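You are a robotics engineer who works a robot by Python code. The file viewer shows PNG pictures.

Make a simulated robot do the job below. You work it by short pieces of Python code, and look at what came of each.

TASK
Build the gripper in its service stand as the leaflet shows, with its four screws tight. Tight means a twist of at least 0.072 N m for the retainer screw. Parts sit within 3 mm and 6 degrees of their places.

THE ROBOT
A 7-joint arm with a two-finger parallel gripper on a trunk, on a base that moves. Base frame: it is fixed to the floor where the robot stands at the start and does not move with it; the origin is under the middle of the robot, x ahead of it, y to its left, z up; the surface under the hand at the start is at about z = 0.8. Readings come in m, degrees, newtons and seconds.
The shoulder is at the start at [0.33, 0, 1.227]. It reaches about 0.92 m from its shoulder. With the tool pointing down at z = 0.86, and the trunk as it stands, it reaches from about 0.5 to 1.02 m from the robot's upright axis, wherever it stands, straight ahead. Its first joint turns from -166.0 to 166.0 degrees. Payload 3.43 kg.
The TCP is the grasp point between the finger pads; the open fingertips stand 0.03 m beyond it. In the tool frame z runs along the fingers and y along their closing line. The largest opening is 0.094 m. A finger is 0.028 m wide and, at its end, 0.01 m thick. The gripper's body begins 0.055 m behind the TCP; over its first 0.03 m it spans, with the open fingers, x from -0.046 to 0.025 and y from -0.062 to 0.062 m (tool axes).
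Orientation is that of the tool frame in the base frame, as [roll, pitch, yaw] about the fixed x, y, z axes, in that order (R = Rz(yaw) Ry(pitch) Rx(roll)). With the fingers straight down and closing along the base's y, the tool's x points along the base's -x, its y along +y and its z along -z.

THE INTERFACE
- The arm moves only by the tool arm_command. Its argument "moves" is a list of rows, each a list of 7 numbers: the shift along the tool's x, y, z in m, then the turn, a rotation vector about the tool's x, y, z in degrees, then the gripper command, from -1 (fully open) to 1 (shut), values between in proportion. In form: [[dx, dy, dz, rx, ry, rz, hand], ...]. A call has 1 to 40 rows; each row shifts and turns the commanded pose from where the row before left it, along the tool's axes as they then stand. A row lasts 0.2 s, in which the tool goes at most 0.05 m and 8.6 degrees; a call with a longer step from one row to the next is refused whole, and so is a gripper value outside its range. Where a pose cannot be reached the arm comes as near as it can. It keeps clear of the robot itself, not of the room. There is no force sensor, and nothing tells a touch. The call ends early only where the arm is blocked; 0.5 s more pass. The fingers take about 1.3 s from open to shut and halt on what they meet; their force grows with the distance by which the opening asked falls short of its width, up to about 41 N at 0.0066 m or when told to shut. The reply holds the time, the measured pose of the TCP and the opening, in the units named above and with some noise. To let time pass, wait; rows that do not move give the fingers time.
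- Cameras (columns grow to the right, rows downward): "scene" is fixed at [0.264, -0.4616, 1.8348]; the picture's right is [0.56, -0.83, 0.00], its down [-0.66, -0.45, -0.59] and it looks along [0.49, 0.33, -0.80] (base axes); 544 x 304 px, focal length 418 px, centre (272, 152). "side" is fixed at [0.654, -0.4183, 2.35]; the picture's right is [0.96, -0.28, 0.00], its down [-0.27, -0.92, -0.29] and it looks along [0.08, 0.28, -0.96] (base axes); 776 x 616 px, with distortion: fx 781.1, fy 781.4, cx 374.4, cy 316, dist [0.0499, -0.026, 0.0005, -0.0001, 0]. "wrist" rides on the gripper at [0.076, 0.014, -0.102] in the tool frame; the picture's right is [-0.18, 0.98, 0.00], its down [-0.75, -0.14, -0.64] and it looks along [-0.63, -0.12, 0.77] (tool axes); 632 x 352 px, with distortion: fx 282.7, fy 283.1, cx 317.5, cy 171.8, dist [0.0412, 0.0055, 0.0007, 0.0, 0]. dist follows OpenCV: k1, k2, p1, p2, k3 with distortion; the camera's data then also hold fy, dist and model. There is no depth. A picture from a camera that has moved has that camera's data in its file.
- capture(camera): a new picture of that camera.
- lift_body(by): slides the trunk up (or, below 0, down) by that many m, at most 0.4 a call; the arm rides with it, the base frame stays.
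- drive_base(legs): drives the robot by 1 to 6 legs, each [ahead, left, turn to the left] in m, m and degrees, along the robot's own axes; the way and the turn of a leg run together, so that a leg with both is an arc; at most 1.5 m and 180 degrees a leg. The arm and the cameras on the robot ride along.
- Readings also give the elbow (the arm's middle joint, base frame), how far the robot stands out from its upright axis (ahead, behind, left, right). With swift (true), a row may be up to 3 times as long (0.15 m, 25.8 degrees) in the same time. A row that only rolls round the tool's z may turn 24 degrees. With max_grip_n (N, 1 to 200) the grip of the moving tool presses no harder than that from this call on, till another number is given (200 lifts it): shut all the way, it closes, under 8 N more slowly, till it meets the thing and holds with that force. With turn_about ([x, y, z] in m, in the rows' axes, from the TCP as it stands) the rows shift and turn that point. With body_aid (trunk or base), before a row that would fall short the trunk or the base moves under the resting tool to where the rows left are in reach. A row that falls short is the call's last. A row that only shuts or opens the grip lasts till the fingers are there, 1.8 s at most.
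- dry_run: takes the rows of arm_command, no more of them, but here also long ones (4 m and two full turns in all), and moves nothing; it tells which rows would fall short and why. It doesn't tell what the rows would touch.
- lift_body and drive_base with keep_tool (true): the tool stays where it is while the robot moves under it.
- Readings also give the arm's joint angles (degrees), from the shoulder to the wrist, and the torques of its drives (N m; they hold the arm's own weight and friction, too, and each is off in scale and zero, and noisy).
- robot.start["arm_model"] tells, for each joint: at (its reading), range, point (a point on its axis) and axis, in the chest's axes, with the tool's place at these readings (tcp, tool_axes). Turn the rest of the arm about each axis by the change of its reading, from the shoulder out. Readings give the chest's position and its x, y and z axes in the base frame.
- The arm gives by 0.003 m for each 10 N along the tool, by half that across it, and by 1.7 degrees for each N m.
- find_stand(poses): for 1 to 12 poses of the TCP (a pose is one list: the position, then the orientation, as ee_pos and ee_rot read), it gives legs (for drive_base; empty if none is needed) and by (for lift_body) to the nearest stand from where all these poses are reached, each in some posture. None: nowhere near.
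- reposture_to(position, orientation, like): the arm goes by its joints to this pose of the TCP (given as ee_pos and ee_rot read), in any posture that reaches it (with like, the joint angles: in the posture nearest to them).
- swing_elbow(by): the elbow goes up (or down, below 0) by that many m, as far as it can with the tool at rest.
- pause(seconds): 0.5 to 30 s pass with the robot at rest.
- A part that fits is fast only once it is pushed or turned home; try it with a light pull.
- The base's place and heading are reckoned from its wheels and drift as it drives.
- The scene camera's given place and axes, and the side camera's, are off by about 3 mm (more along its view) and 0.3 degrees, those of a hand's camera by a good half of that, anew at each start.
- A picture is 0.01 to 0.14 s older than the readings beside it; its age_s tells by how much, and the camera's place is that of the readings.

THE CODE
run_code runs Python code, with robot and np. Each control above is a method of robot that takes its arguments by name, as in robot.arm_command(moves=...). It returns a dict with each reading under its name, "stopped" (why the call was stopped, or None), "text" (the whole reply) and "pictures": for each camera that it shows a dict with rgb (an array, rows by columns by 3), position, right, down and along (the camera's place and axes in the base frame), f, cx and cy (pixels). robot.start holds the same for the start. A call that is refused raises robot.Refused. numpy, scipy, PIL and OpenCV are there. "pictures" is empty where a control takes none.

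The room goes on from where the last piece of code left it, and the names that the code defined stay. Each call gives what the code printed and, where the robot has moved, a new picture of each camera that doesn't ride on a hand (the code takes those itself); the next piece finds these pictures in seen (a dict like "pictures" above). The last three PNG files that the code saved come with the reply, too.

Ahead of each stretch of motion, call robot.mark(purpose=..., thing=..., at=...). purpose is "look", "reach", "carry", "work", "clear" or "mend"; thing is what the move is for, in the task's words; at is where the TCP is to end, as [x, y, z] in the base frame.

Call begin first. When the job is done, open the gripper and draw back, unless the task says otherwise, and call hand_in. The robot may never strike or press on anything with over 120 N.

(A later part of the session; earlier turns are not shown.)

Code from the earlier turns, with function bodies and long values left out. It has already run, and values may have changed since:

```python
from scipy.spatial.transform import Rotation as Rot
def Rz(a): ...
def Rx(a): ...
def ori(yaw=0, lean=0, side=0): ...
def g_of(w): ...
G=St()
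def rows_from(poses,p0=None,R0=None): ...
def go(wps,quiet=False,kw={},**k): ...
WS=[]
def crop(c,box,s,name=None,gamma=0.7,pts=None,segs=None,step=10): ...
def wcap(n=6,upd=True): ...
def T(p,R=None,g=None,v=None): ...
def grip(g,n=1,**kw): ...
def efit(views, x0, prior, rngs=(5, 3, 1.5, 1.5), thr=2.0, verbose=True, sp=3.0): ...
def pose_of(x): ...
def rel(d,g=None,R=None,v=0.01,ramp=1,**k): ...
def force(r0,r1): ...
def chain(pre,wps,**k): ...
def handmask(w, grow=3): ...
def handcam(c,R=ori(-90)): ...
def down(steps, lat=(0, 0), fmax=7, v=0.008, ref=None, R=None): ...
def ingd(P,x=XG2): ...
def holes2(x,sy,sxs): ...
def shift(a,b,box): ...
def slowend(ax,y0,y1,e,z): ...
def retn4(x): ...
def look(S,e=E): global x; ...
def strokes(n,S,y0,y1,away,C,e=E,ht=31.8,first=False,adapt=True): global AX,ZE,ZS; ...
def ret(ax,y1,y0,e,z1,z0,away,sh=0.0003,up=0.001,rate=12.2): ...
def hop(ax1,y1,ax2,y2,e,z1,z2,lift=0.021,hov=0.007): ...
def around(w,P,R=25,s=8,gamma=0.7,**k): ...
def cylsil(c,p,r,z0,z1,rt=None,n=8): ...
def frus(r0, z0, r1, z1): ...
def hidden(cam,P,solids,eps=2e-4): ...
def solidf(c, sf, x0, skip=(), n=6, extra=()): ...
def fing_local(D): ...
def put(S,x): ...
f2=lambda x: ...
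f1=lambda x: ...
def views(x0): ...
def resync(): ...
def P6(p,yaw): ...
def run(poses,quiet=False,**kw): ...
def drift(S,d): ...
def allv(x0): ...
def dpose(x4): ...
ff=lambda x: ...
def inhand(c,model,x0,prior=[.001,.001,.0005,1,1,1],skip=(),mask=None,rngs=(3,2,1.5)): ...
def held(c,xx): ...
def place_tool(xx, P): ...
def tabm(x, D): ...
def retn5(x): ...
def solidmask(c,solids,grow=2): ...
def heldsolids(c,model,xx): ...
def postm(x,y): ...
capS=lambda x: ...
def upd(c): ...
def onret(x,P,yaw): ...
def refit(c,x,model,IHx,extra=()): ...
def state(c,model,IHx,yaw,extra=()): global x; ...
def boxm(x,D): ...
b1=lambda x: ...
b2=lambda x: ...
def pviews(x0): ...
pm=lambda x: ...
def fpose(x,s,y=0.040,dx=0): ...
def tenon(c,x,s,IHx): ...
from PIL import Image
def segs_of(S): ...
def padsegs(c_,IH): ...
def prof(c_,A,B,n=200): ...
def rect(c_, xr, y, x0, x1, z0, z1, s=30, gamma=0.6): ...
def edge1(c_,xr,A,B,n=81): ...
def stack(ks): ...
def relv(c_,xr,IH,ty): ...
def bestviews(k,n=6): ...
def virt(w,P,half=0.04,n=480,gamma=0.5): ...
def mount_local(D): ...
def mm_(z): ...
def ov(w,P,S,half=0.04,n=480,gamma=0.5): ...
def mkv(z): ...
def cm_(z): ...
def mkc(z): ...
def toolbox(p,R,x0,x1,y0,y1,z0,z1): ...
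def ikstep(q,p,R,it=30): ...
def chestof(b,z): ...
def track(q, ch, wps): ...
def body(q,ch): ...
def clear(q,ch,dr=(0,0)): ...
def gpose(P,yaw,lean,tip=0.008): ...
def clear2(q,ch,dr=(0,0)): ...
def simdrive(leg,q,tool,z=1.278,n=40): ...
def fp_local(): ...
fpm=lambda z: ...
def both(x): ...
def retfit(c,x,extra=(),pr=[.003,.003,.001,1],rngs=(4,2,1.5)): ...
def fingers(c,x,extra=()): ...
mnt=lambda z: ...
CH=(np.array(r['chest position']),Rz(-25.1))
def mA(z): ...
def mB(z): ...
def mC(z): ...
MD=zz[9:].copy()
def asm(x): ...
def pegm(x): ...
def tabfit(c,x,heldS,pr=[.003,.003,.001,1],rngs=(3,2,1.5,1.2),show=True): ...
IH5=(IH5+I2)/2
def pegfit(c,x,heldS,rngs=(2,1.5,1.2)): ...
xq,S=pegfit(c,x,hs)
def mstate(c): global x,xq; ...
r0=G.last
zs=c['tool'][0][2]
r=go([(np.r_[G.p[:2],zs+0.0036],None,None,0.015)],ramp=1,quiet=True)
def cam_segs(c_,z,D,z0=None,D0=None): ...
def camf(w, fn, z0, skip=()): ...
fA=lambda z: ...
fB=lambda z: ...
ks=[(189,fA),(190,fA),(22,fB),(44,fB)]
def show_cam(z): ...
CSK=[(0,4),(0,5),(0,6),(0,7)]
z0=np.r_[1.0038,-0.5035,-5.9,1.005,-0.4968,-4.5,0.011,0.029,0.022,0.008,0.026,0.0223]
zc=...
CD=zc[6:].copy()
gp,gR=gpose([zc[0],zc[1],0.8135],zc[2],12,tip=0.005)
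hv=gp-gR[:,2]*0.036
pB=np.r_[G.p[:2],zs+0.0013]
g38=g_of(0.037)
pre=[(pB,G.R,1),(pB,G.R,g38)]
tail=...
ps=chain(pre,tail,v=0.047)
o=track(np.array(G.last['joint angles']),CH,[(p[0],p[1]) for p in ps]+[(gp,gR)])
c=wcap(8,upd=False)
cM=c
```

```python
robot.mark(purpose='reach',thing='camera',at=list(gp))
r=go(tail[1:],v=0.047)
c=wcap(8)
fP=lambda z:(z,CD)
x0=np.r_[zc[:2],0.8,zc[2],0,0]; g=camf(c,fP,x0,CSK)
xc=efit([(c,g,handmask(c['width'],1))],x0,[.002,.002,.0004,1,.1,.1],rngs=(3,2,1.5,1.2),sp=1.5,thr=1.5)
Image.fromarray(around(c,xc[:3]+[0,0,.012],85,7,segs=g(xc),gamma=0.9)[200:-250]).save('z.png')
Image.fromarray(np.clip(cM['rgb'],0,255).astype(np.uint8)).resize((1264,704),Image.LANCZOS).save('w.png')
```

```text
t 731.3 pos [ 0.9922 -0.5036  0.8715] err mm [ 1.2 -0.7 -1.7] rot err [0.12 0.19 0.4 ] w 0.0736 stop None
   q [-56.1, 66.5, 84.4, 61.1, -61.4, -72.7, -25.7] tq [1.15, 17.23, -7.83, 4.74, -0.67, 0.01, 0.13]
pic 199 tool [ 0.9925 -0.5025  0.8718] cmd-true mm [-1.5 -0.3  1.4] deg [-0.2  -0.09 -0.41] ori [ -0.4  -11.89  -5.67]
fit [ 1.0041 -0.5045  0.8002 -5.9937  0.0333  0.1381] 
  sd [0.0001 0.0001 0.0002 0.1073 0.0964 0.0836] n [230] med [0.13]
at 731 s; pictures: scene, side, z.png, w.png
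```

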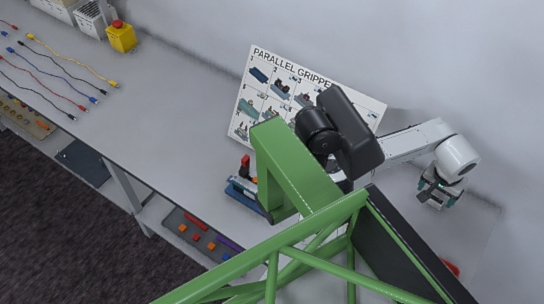

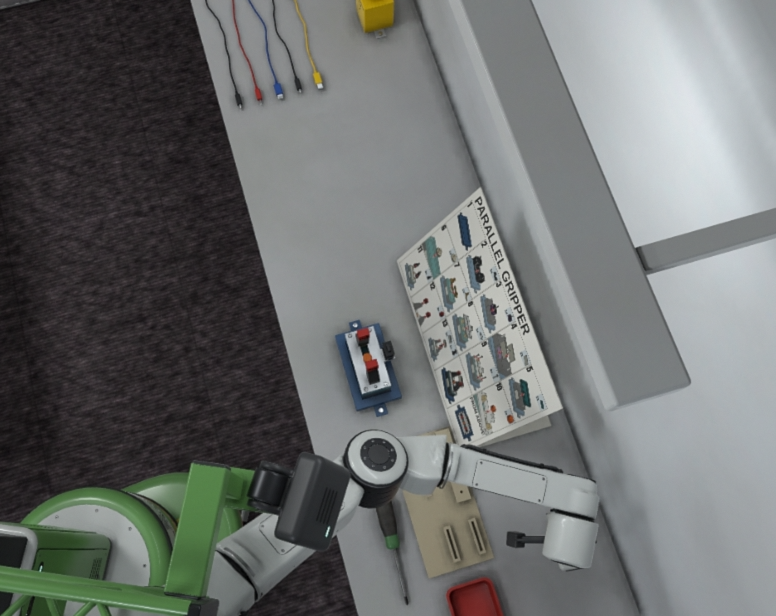

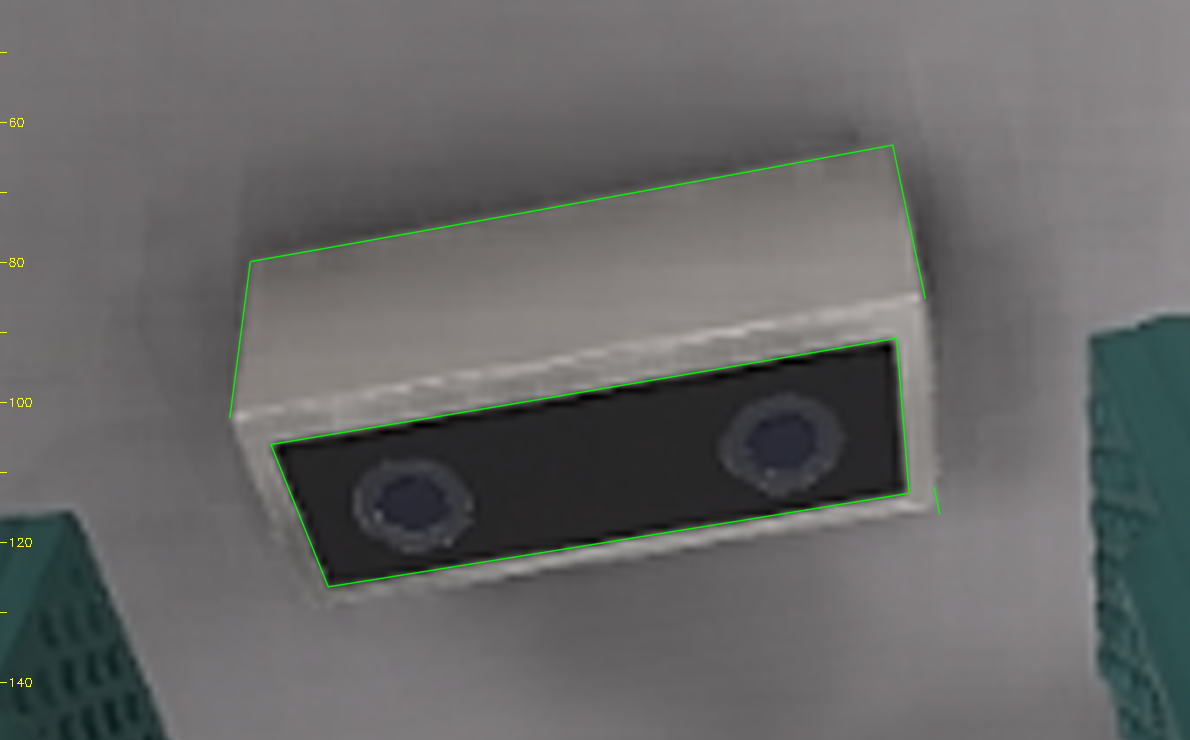

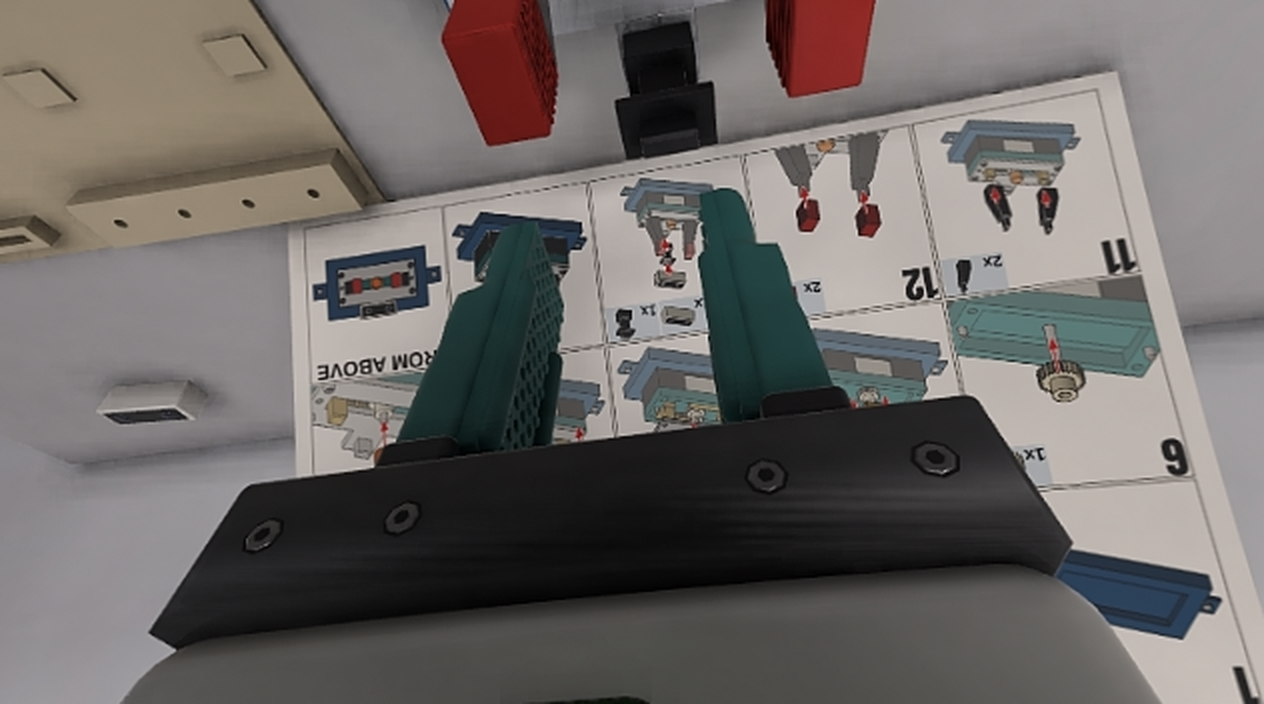

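```python
gp,gR=gpose([xc[0],xc[1],0.8135],xc[3],12,tip=0.005)
r=go([T(gp,gR,g_of(0.069),0.014)],ramp=1,quiet=True)
r=grip(1,max_grip_n=200)
c=wcap(8)
Q=c['tool'][1]@ori(-90).T; pin=Q.T@(xc[:3]-c['tool'][0]); Rin=Q.T@Rz(xc[3]); e=Rot.from_matrix(Rin).as_euler('xyz',degrees=True)
I0=np.r_[pin,e[2],e[0],e[1]]; print(I0)
def camhand(c,I0,prior=[.001,.001,.0004,0.7,0.5,0.5]):
    h=handcam(c); g=camf(h,fP,I0,CSK); return efit([(h,g,handmask(c['width'],1))],I0,prior,rngs=(3,2,1.5,1.2),sp=1.5,thr=1.5),h,g
IH6,h,g=camhand(c,I0)
Image.fromarray(crop(h,(225,70,395,180),7,segs=g(IH6),gamma=0.9)).save('z.png')
```

```text
t 733.7 pos [ 0.9965 -0.5041  0.8389] err mm [-0.9  0.2 -0.5] rot err [-0.2   0.03  0.12] w 0.057 stop None
   q [-53.7, 64.0, 84.3, 54.8, -61.1, -68.3, -22.1] tq [1.33, 17.09, -6.54, 4.37, -0.69, 0.06, 0.14]
pic 200 tool [ 0.997  -0.5031  0.839 ] cmd-true mm [ 0.3 -1.3  0.4] deg [ 0.08 -0.   -0.15] ori [ -0.94 -12.09  -6.2 ]
[ -0.0005   0.0011  -0.0394 -89.7338   0.3316  12.1188]
fit [ -0.0001   0.003   -0.0377 -89.6018   0.5865  12.2421] 
  sd [0.0001 0.0001 0.0002 0.2369 0.302  0.1281] n [221] med [0.1]
at 734 s; pictures: scene, side, z.png
```

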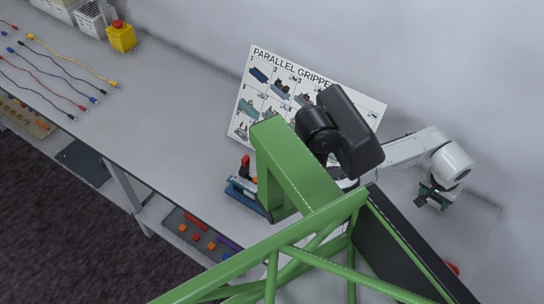

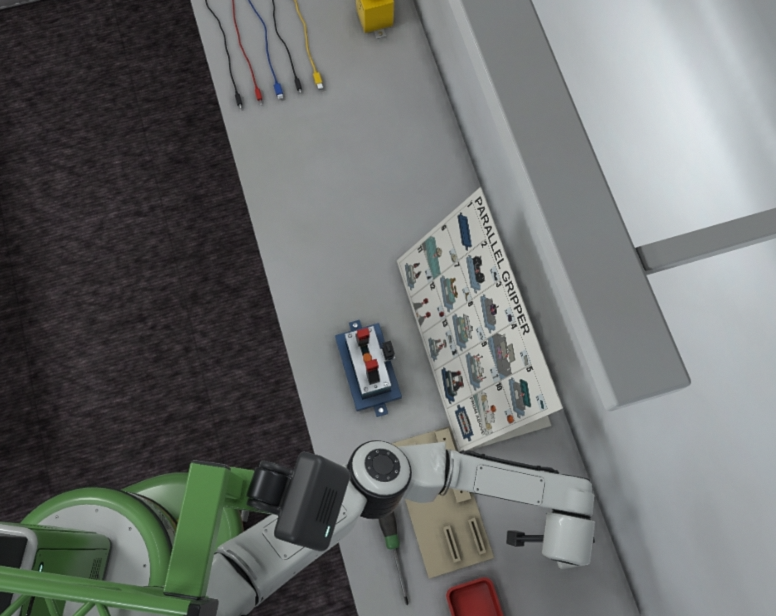

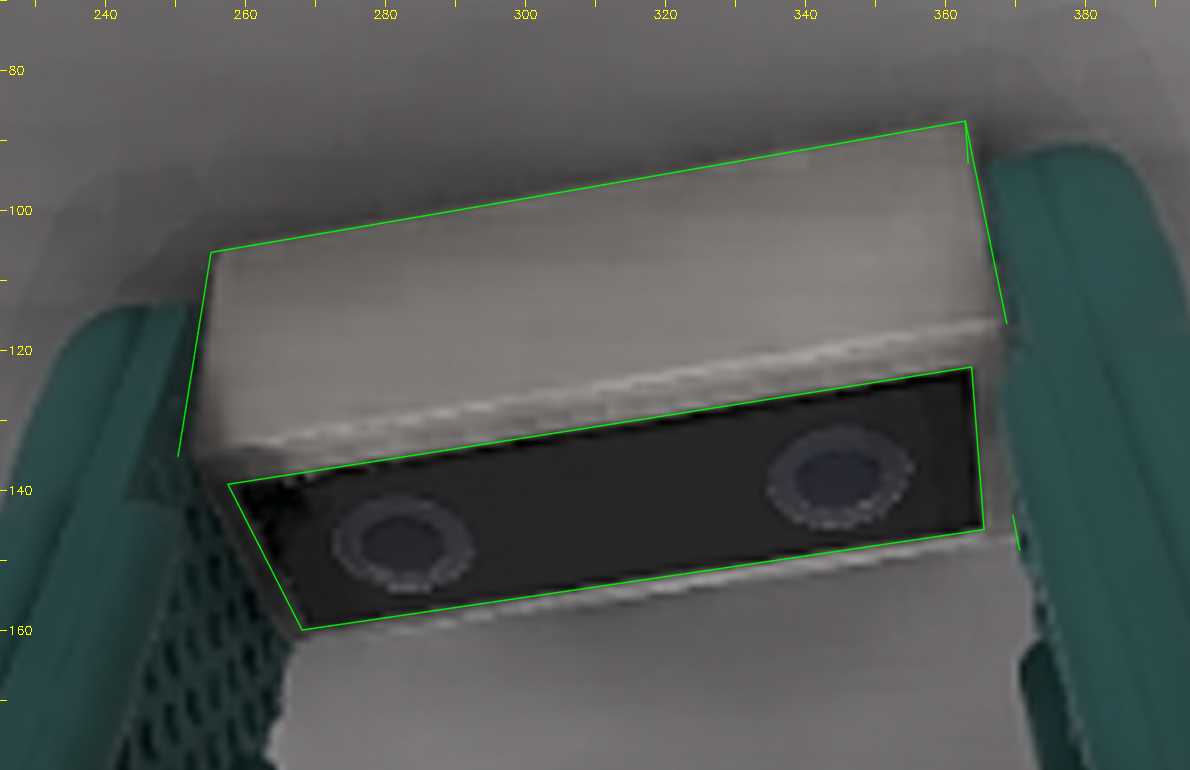

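```python
x=np.array([0.7443,-0.0816,0.8688,-0.76]); IH6[1]-=0.0003; IH6[2]-=0.0004
tp,tR=place_tool(IH6,onret(x,(0.0415,0.0001,0.073),0)); print(tp)
p0=G.p.copy(); G.off=np.array([0.0005,-0.0005,0.001]); G.Roff=Rot.from_rotvec([-0.1,-0.05,-0.1],degrees=True).as_matrix()
wps=[(p0+[-0.006,0,0.04],None,None,0.025),T([0.91,-0.44,0.96],ori(-4,12)),T([0.83,-0.29,1.01],ori(-2,12)),T(tp+[0.016,-0.04,0.035],tR),T(tp,tR,None,0.02)]
robot.mark(purpose='carry',thing='camera',at=list(tp-[0,0,0.031]))
r=go(wps,v=0.046)
c=wcap(8)
I2,h,g=camhand(c,IH6)
cbox=lambda z:boxm(z,CD[:3])
def mountfit(c,x,IH,z0=None,pr=[.002,.002,.001,1,.3,.3]):
    hs=heldsolids(c,cbox,IH); mk=handmask(c['width'],1)*solidmask(c,hs,2)*solidmask(c,asm(x),2)
    z0=np.r_[onret(x,(0.0415,0.0001,0),0)[0],x[3],0,0] if z0 is None else z0
    g=solidf(c,mnt,z0); z=efit([(c,g,mk)],z0,pr,rngs=(3,2,1.5,1.2),sp=1.2,thr=1.0); return z,list(g(z)),hs
hs=heldsolids(c,cbox,IH6); xa,S=tabfit(c,x,hs+mnt(np.r_[onret(x,(0.0415,0,0),0)[0],x[3],0,0]))
zm,S2,hs=mountfit(c,xa,IH6); print('mount in ret',ingd(zm[:3],xa)*1000)
hb=held(c,IH6); pM,RM=pose_of(zm); print('held in mount',RM.T@(hb[0]-pM)*1000,Rot.from_matrix(RM.T@hb[1]).as_rotvec(degrees=True))
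Image.fromarray(crop(c,(235,10,385,130),9,segs=S2+segs_of(hs),gamma=0.55)).save('z.png')
Image.fromarray(np.clip(c['rgb'],0,255).astype(np.uint8)).resize((1264,704),Image.LANCZOS).save('w.png')
```

```text
[ 0.7804 -0.0815  0.9796]
t 737.7 pos [ 0.7808 -0.0834  0.98  ] err mm [-0.1 -1.4 -0.6] rot err [ 0.11 -0.    0.14] w 0.057 stop None
   q [-115.5, 73.6, 85.7, 83.7, -75.5, -80.3, 8.9] tq [1.25, 15.67, -8.98, 4.12, -0.85, -0.05, 0.09]
pic 201 tool [ 0.781  -0.0822  0.9808] cmd-true mm [-0.1  0.2 -0.2] deg [-0.25  0.06 -0.1 ] ori [ -0.48 -12.35  -1.11]
fit [ -0.0001   0.0036  -0.0369 -89.3083   0.9071  12.3273] 
  sd [0.0001 0.0001 0.0002 0.2431 0.31   0.1302] n [212] med [0.08]
fit [ 0.7451 -0.081   0.8676 -0.6894] 
  sd [0.     0.     0.0001 0.0385] n [64, 0, 255] med [0.2, nan, 0.35]
fit [ 0.7862 -0.082   0.8679 -0.7813 -0.3758  0.2111] 
  sd [0.0001 0.0001 0.0003 0.1666 0.0905 0.0971] n [366] med [0.16]
mount in ret [41.1649 -0.4271  0.3145]
held in mount [-0.0775 -1.1341 75.0553] [ 0.5233 -0.3179  0.0198]
at 738 s; pictures: scene, side, z.png, w.png
```

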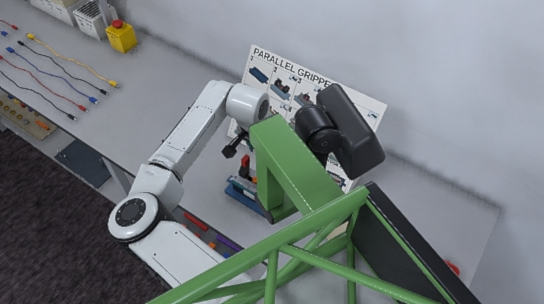

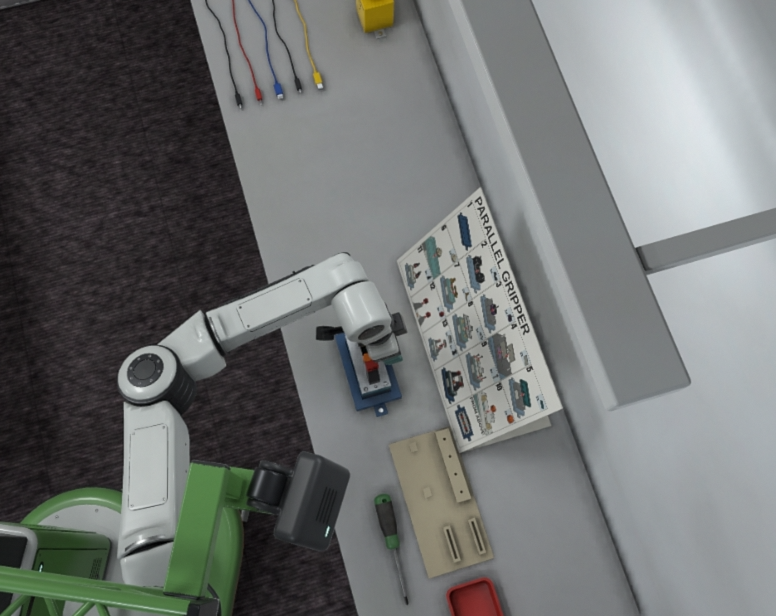

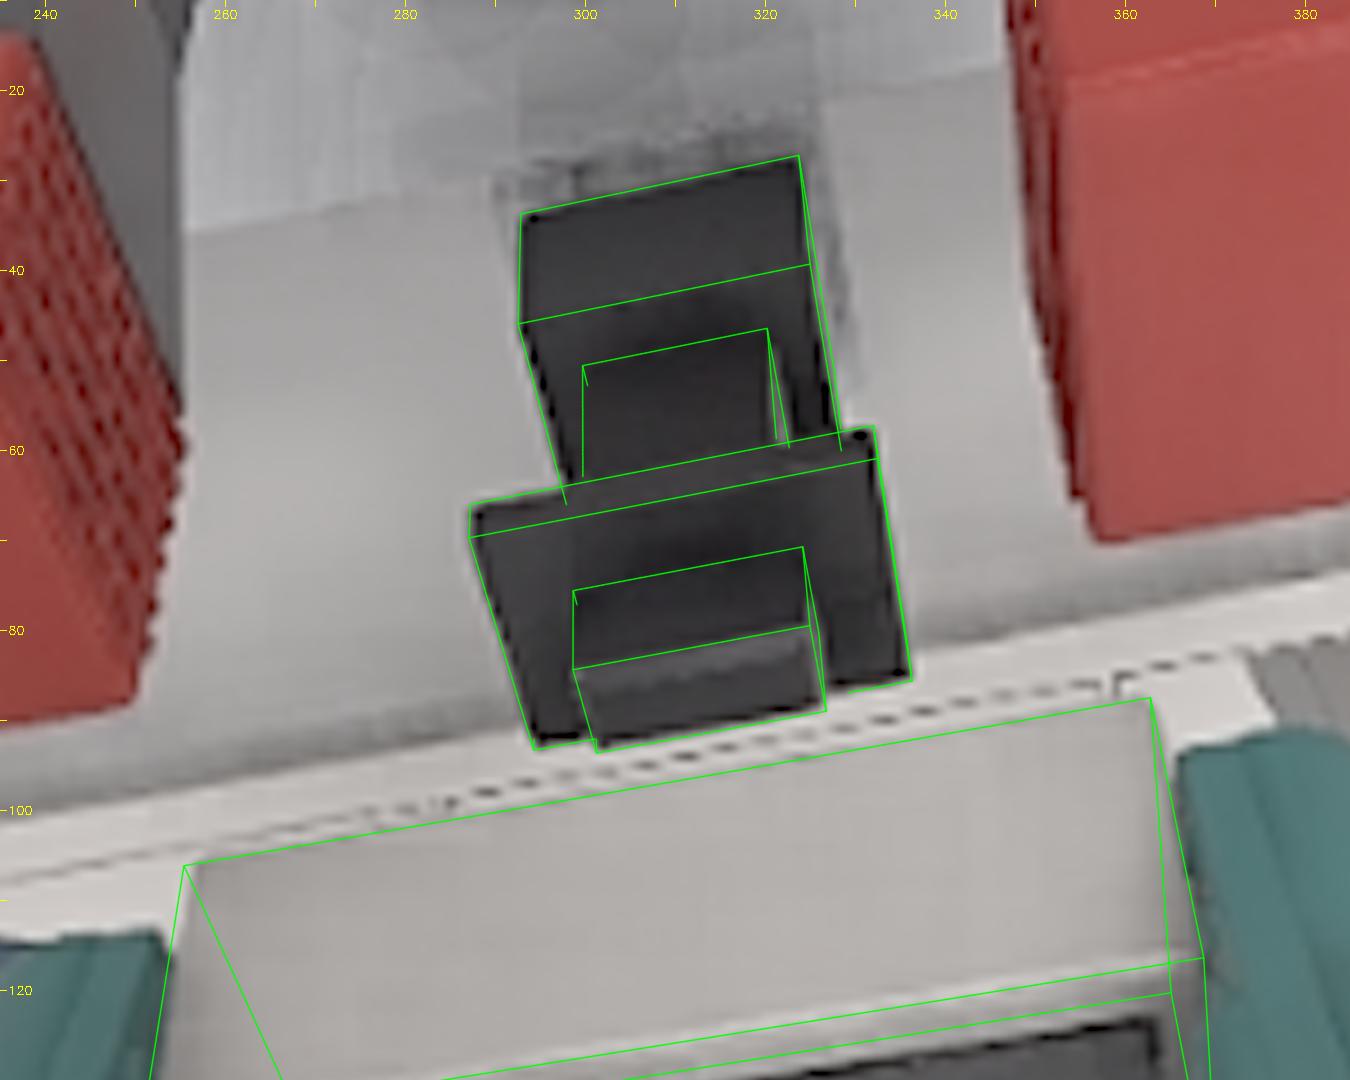

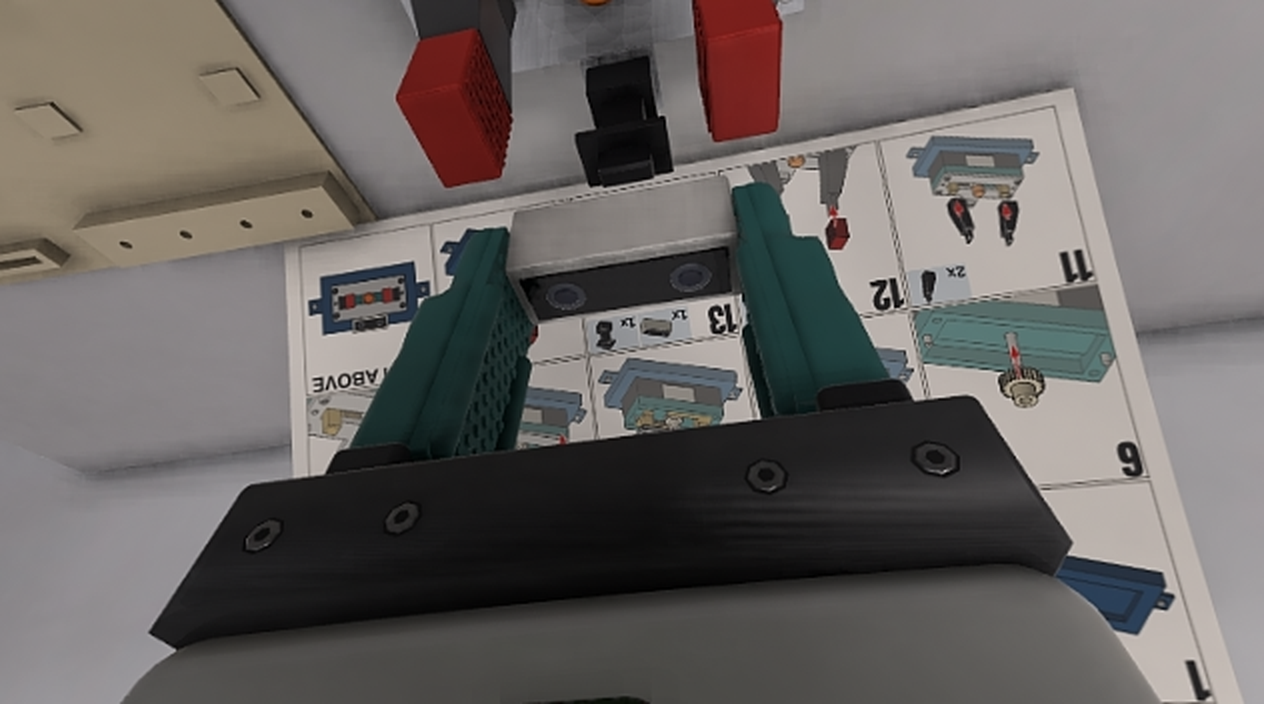

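```python
CS2=[(0,i) for i in (4,5,6,7,8,9,10,11)]
for k in (199,200,201):
    w=WS[k]
    if k==199:
        x0=xc.copy(); g=camf(w,fP,x0,CS2); z=efit([(w,g,handmask(w['width'],1))],x0,[.003,.003,.003,1,.02,.02],rngs=(2,1.5,1.2),sp=1.2,thr=1.5)
    else:
        h=handcam(w); x0=np.r_[IH6[:3],-89.75,0.3,12.12]; g=camf(h,fP,x0,CS2); z=efit([(h,g,handmask(w['width'],1))],x0,[.003,.003,.003,.3,.3,.2],rngs=(2,1.5,1.2),sp=1.2,thr=1.5)
Image.fromarray(crop(h,(235,75,385,170),10,segs=g(z),gamma=0.9)).save('z.png')
```

```text
fit [ 1.0039 -0.5046  0.8005 -5.9972  0.0341  0.1443] 
  sd [0.0001 0.0001 0.0002 0.0756 0.02   0.0198] n [260] med [0.11]
fit [ -0.0003   0.0033  -0.0372 -89.7833   0.3169  12.1319] 
  sd [0.0001 0.0001 0.0002 0.1637 0.2119 0.1038] n [260] med [0.07]
fit [ -0.0003   0.0038  -0.0364 -89.6694   0.4683  12.2251] 
  sd [0.0001 0.0001 0.0002 0.1666 0.2148 0.1066] n [249] med [0.09]
at 738 s; pictures: z.png
```

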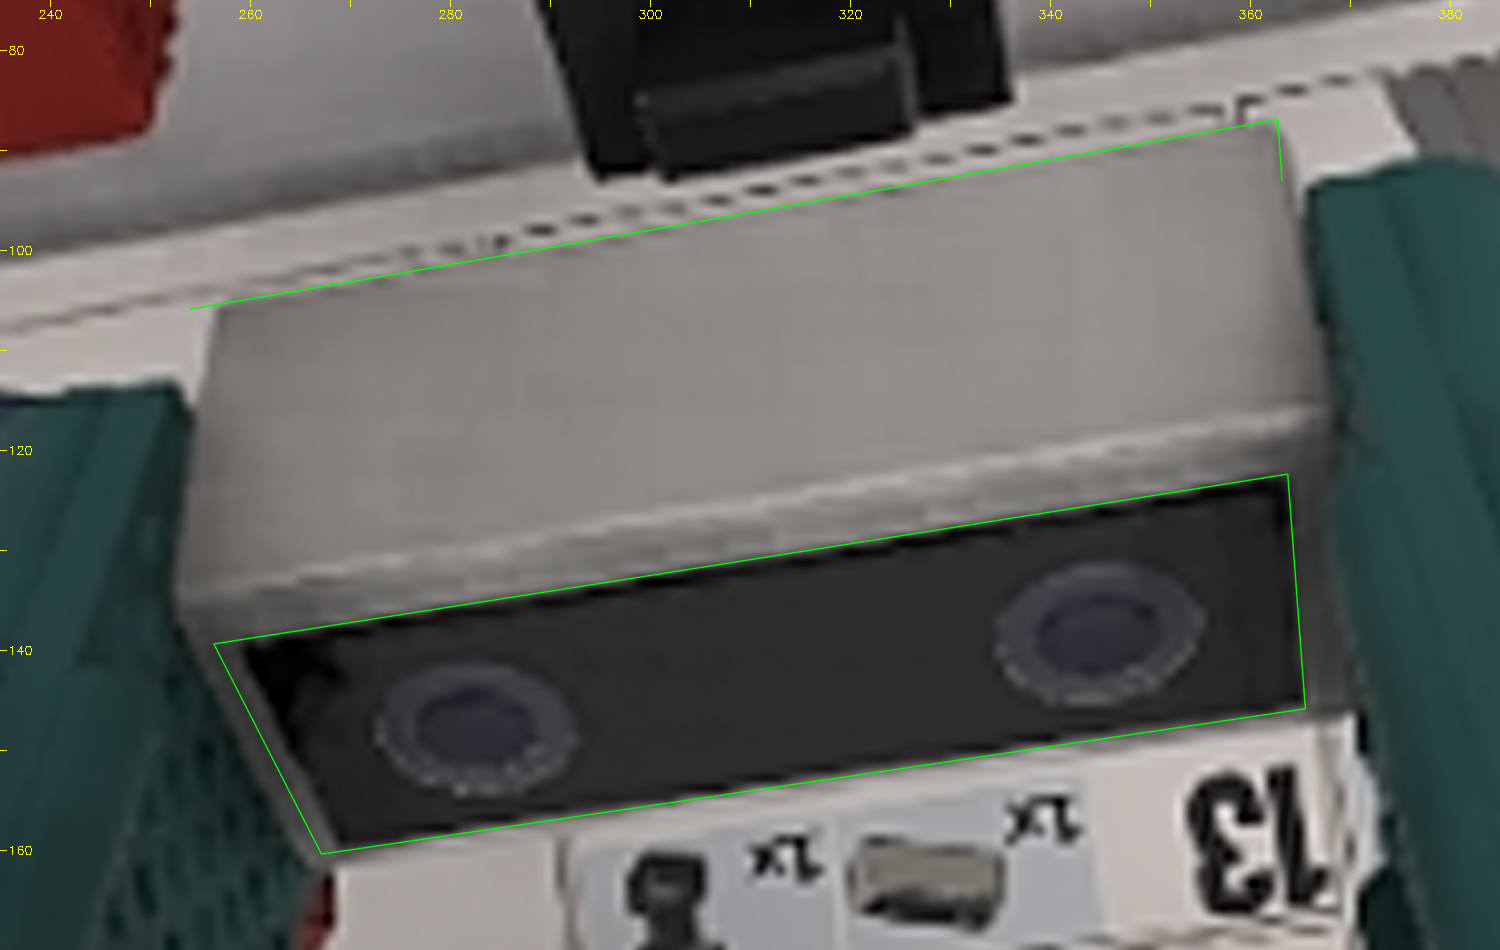

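```python
CS3=[(0,i) for i in (0,1,2,4,5,6,7,8,9,10,11)]
res=[]
for k in (200,201):
    h=handcam(WS[k]); x0=np.r_[0.0002,0.0015,-0.0393,-89.75,0.3,12.12]; g=camf(h,fP,x0,CS3); z=efit([(h,g,None)],x0,[.003,.003,.003,.3,.3,.2],rngs=(2,1.5,1.2),sp=1.2,thr=1.5); res.append(z)
Image.fromarray(crop(h,(235,75,385,170),10,segs=list(g(z))+segs_of(cbox(z)),gamma=0.9)).save('z.png')
IH6=np.mean(res,0)
hb=held(c,IH6); print('held in mount',RM.T@(hb[0]-pM)*1000,Rot.from_matrix(RM.T@hb[1]).as_rotvec(degrees=True)); print('table z by grasp picture',held(WS[200],IH6)[0])
```

```text
fit [ -0.0003   0.0032  -0.0373 -89.8059   0.2679  12.1533] 
  sd [0.0001 0.0001 0.0001 0.1615 0.2082 0.1008] n [274] med [0.07]
fit [ -0.0003   0.0037  -0.0365 -89.6933   0.3747  12.253 ] 
  sd [0.0001 0.0001 0.0002 0.1675 0.2177 0.1047] n [255] med [0.08]
held in mount [-1.0742 -1.293  76.0603] [ 0.2898 -0.3574 -0.1251]
table z by grasp picture [ 1.0013 -0.504   0.8022]
at 738 s; pictures: z.png
```

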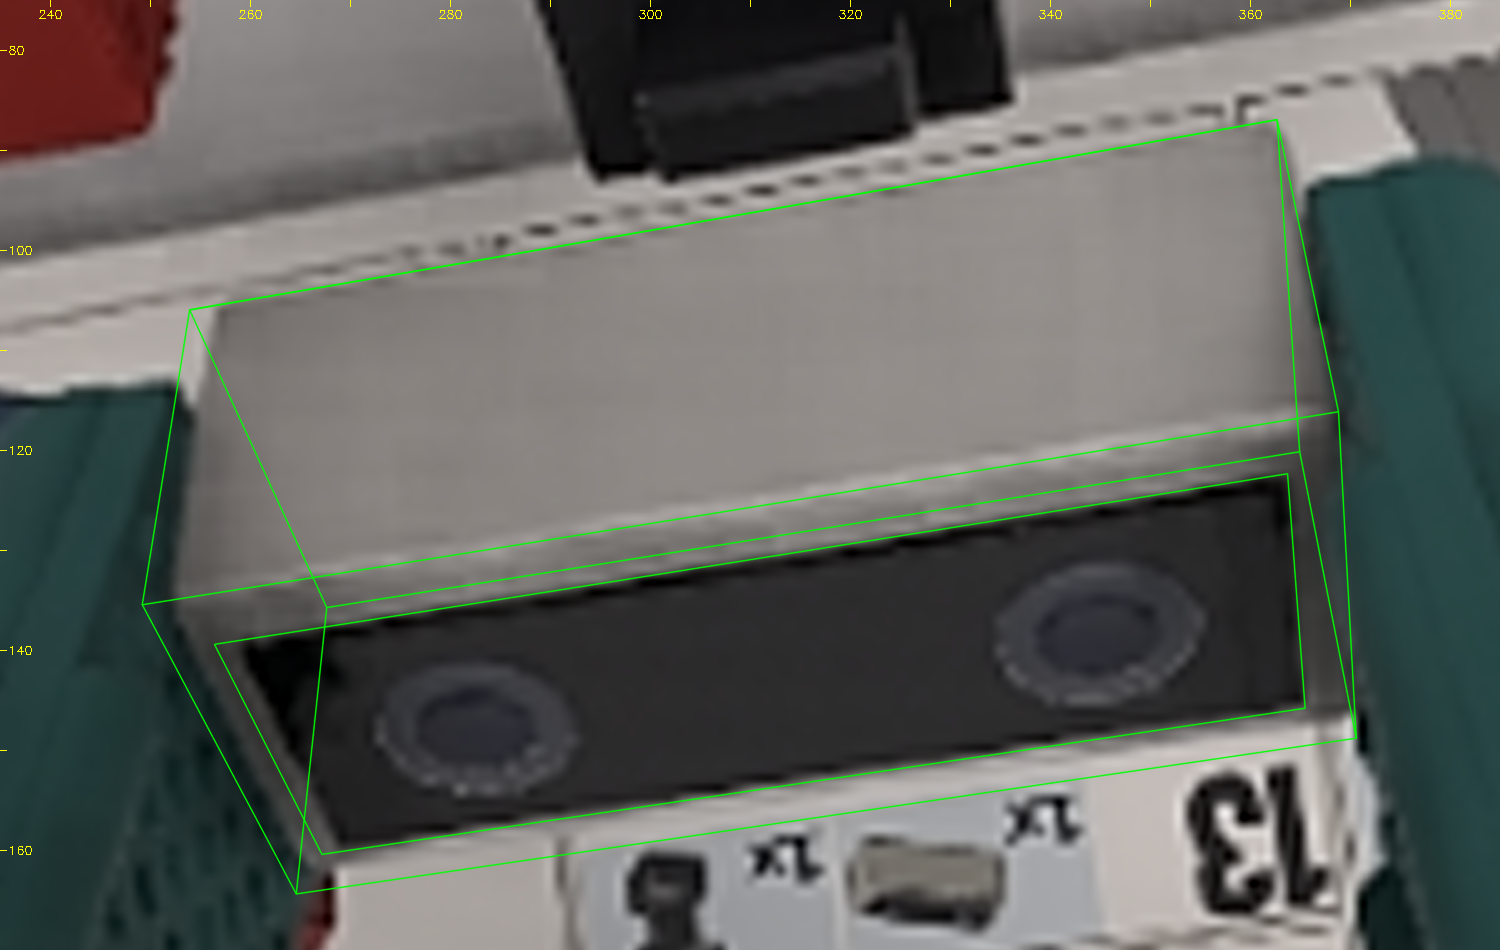

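```python
def DD(z): return np.array([z[-5],z[-4],0.022,z[-3],z[-2],z[-1]])
f1=lambda z:(np.r_[z[0:3],z[3],0,0],DD(z))          # 199 on the table
f2=lambda z:(z[4:10],DD(z))                         # in hand
f3=lambda z:(np.r_[z[10:13],z[3],0,0],DD(z))        # 189
f4=lambda z:(np.r_[z[13:16],z[3],0,0],DD(z))        # 190
z0=np.r_[xc[:2],0.8,xc[3], 0.0002,0.0015,-0.0393,-89.75,0.3,12.12, zc[:2],0.8, zc[:2],0.8, 0.0113,0.0286,0.0082,0.0262,0.0229]
h0,h1=handcam(WS[200]),handcam(WS[201])
V=[(WS[199],camf(WS[199],f1,z0,CSK),None),(h0,camf(h0,f2,z0,CS3),None),(h1,camf(h1,f2,z0,[(0,i) for i in (0,1,2,4,5,6,7,9,10)]),None),(WS[189],camf(WS[189],f3,z0,CSK),None),(WS[190],camf(WS[190],f4,z0,CSK),None)]
zz=efit(V,z0,np.r_[.002,.002,.0004,1, .002,.002,.0006,.3,.3,.2, .002,.002,.0004, .002,.002,.0004, .0003,.0005,.0005,.0005,.001],rngs=(2,1.5,1.2),sp=1.2,thr=1.5)
CD=DD(zz); CD[2]=CD[5]; IH6=zz[4:10].copy(); print(CD*1000,IH6)
g=camf(h1,fP,IH6,CS3)
Image.fromarray(crop(h1,(235,75,385,170),10,segs=list(g(IH6))+segs_of(cbox(IH6)),gamma=0.9)).save('z.png')
hb=held(c,IH6); print('held in mount',RM.T@(hb[0]-pM)*1000,Rot.from_matrix(RM.T@hb[1]).as_rotvec(degrees=True)); print('table z by grasp picture',held(WS[200],IH6)[0])
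```

```text
fit [  1.0037  -0.5045   0.7999  -6.068    0.0001   0.003   -0.0388 -89.5431   0.5592  11.7216   1.0034  -0.5038   0.7998   1.0034  -0.5035   0.8001   0.0108
   0.0286   0.0081   0.026    0.0232] 
  sd [0.0002 0.0001 0.0002 0.0435 0.0001 0.0001 0.0002 0.1325 0.1728 0.1068 0.0002 0.     0.0003 0.0001 0.     0.0002 0.0001 0.     0.     0.     0.0002] n [292, 285, 314, 211, 156] med [0.09, 0.09, 0.12, 0.06, 0.09]
[10.785  28.6262 23.2331  8.0946 26.0307 23.2331] [  0.0001   0.003   -0.0388 -89.5431   0.5592  11.7216]
held in mount [-0.1702 -0.9097 74.3374] [ 0.4838 -0.8381  0.08  ]
table z by grasp picture [ 1.0022 -0.5037  0.8004]
at 738 s; pictures: z.png
```

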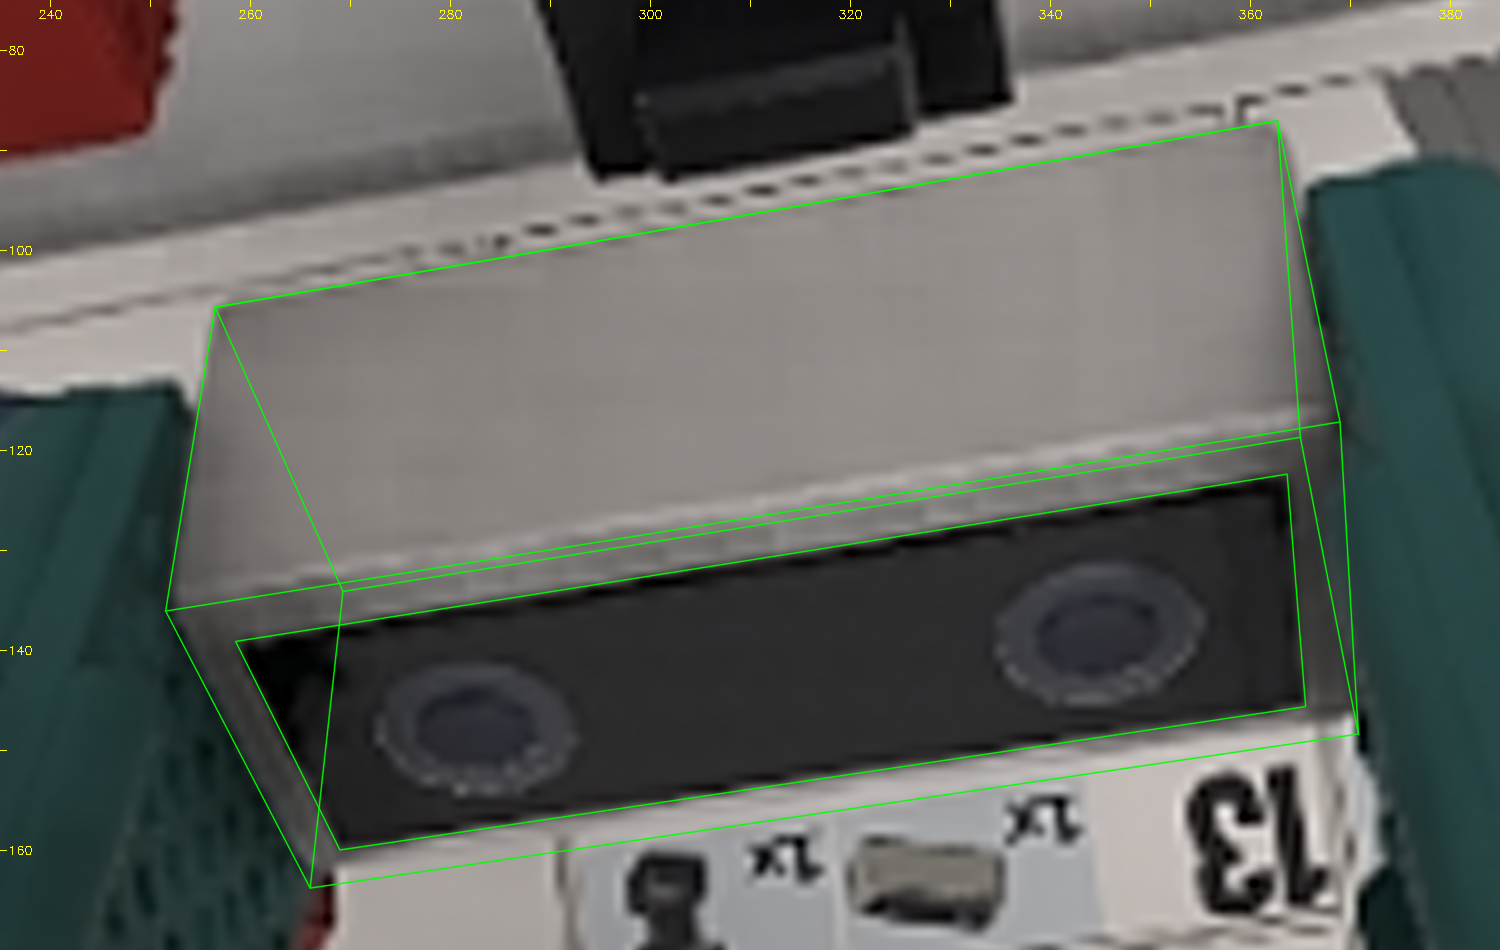

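```python
pk=pM+RM@[0,0,MD[11]+0.003]
tp,tR=place_tool(IH6,(pk,Rz(zm[3])@Rx(-0.15)))
print((tp-c['tool'][0])*1000,Rot.from_matrix(tR@c['tool'][1].T).as_rotvec(degrees=True))
r=go([T(tp+[0,0,0.008],tR,None,0.012),T(tp,tR,None,0.008)],ramp=1,quiet=True)
def cstate(c):
    global xa,zm,pM,RM
    hs=heldsolids(c,cbox,IH6); xa,S=tabfit(c,xa,hs+mnt(zm))
    z0=np.r_[onret(xa,MR,0)[0],xa[3]-0.1,-0.3,0.2]
    zm,S2,hs=mountfit(c,xa,IH6,z0,pr=[.001,.001,.0002,0.3,.15,.1]); print('mount in ret',ingd(zm[:3],xa)*1000)
    hb=held(c,IH6); pM,RM=pose_of(zm); print('held in mount',RM.T@(hb[0]-pM)*1000,Rot.from_matrix(RM.T@hb[1]).as_rotvec(degrees=True))
    Image.fromarray(crop(c,(235,20,385,130),8,segs=S2+segs_of(hs),gamma=0.55)).save('z.png')
MR=np.array([0.0412,-0.0004,0.0001])
c=wcap(8); cstate(c)
```

```text
[  0.5299   0.9496 -20.4065] [-0.2496  0.6301 -0.0834]
pic 202 tool [ 0.7815 -0.0807  0.9608] cmd-true mm [-0.1 -0.4 -0.6] deg [-0.31  0.21 -0.23] ori [ -0.67 -11.87  -1.04]
fit [ 0.7451 -0.0808  0.8686 -0.077 ] 
  sd [0.     0.     0.     0.0336] n [80, 0, 292] med [0.36, nan, 0.32]
fit [ 0.7865 -0.0817  0.8687 -0.2557 -0.2402  0.2092] 
  sd [0.0001 0.0001 0.0002 0.162  0.0894 0.0699] n [236] med [0.15]
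mount in ret [41.379  -0.8279  0.1104]
held in mount [-0.1154  0.4673 53.5176] [ 0.1516 -0.3552 -0.3991]
at 739 s; pictures: scene, side, z.png
```

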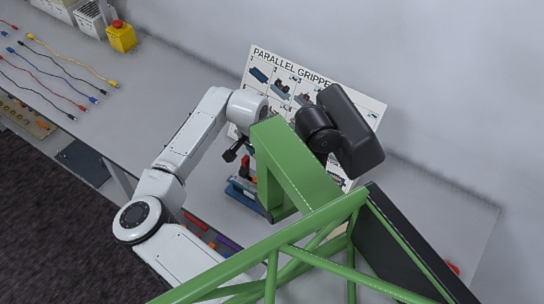

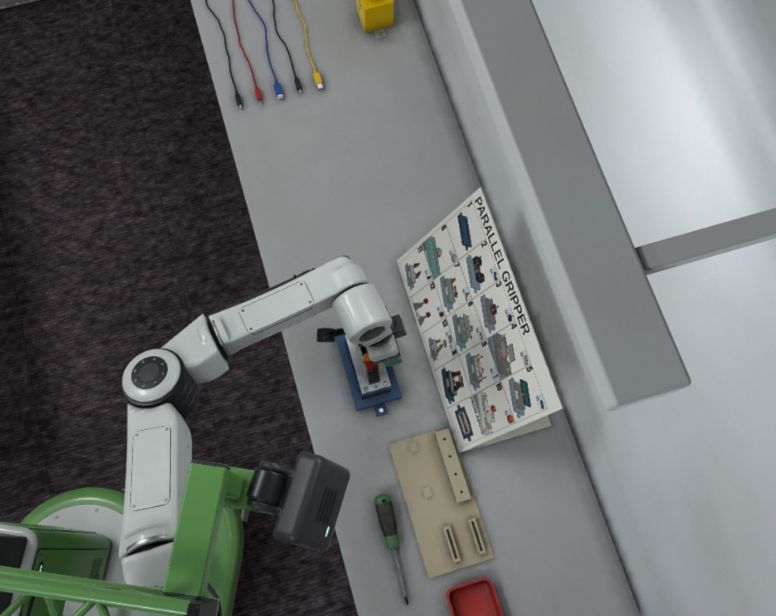

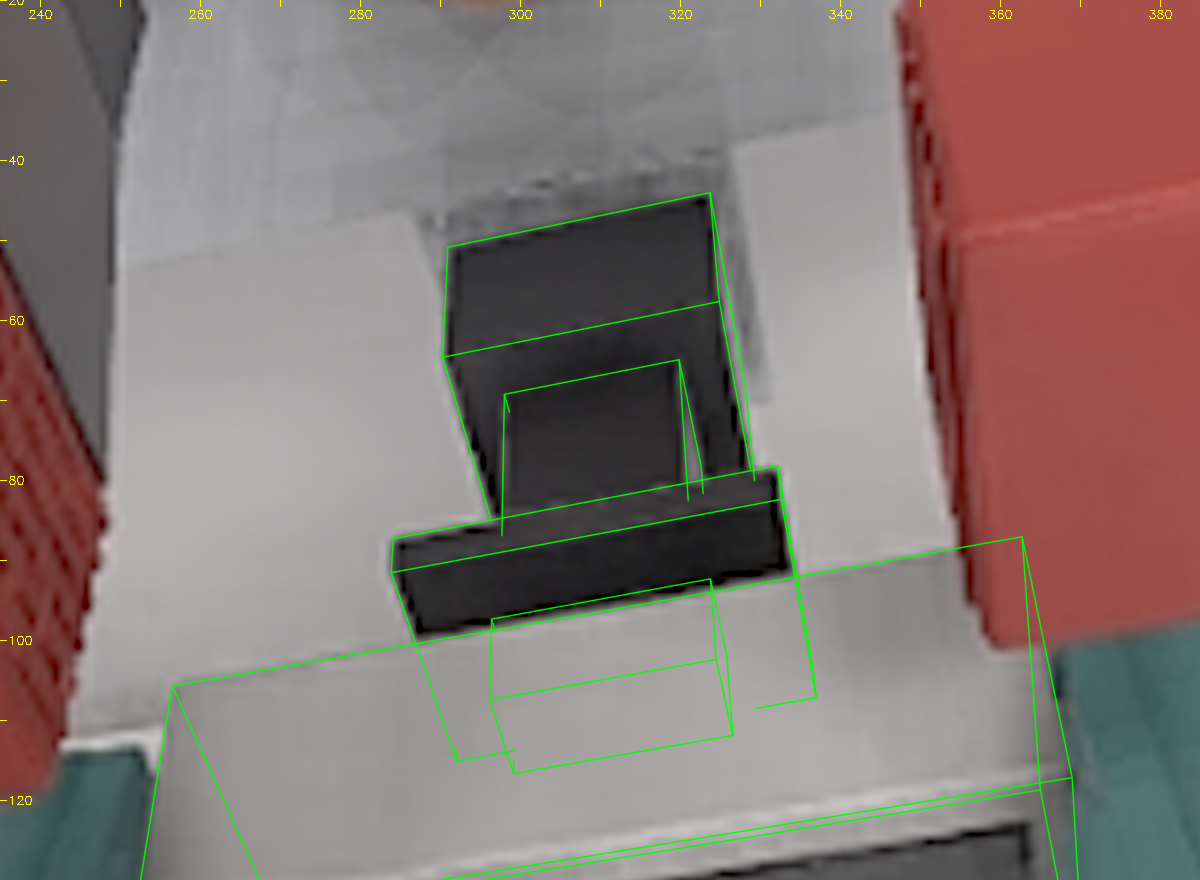

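```python
r0=G.last
F=down([0.006],lat=(0.0001,-0.0004),fmax=5,v=0.003)
c=wcap(6,upd=False); cstate(c)
```

```text
down 6.0 mm  F [0.5 0.4 1. ] lag mm [-0.7  0.6 -1.1] w 0.057 None
pic 203 tool [ 0.7815 -0.0818  0.9526] cmd-true mm [0.1 0.4 1.6] deg [-0.24  0.23 -0.19] ori [ -0.73 -11.89  -1.07]
fit [ 0.7447 -0.0812  0.8682 -0.1497] 
  sd [0.    0.    0.    0.031] n [75, 0, 331] med [0.39, nan, 0.28]
fit [ 0.7861 -0.0826  0.8682 -0.3329 -0.237   0.141 ] 
  sd [0.0001 0.0001 0.0002 0.1718 0.0982 0.0764] n [205] med [0.15]
mount in ret [41.4681 -1.2796 -0.0447]
held in mount [ 0.2541  0.2045 45.8627] [ 0.0853 -0.3121 -0.3587]
at 740 s; pictures: scene, side, z.png
```

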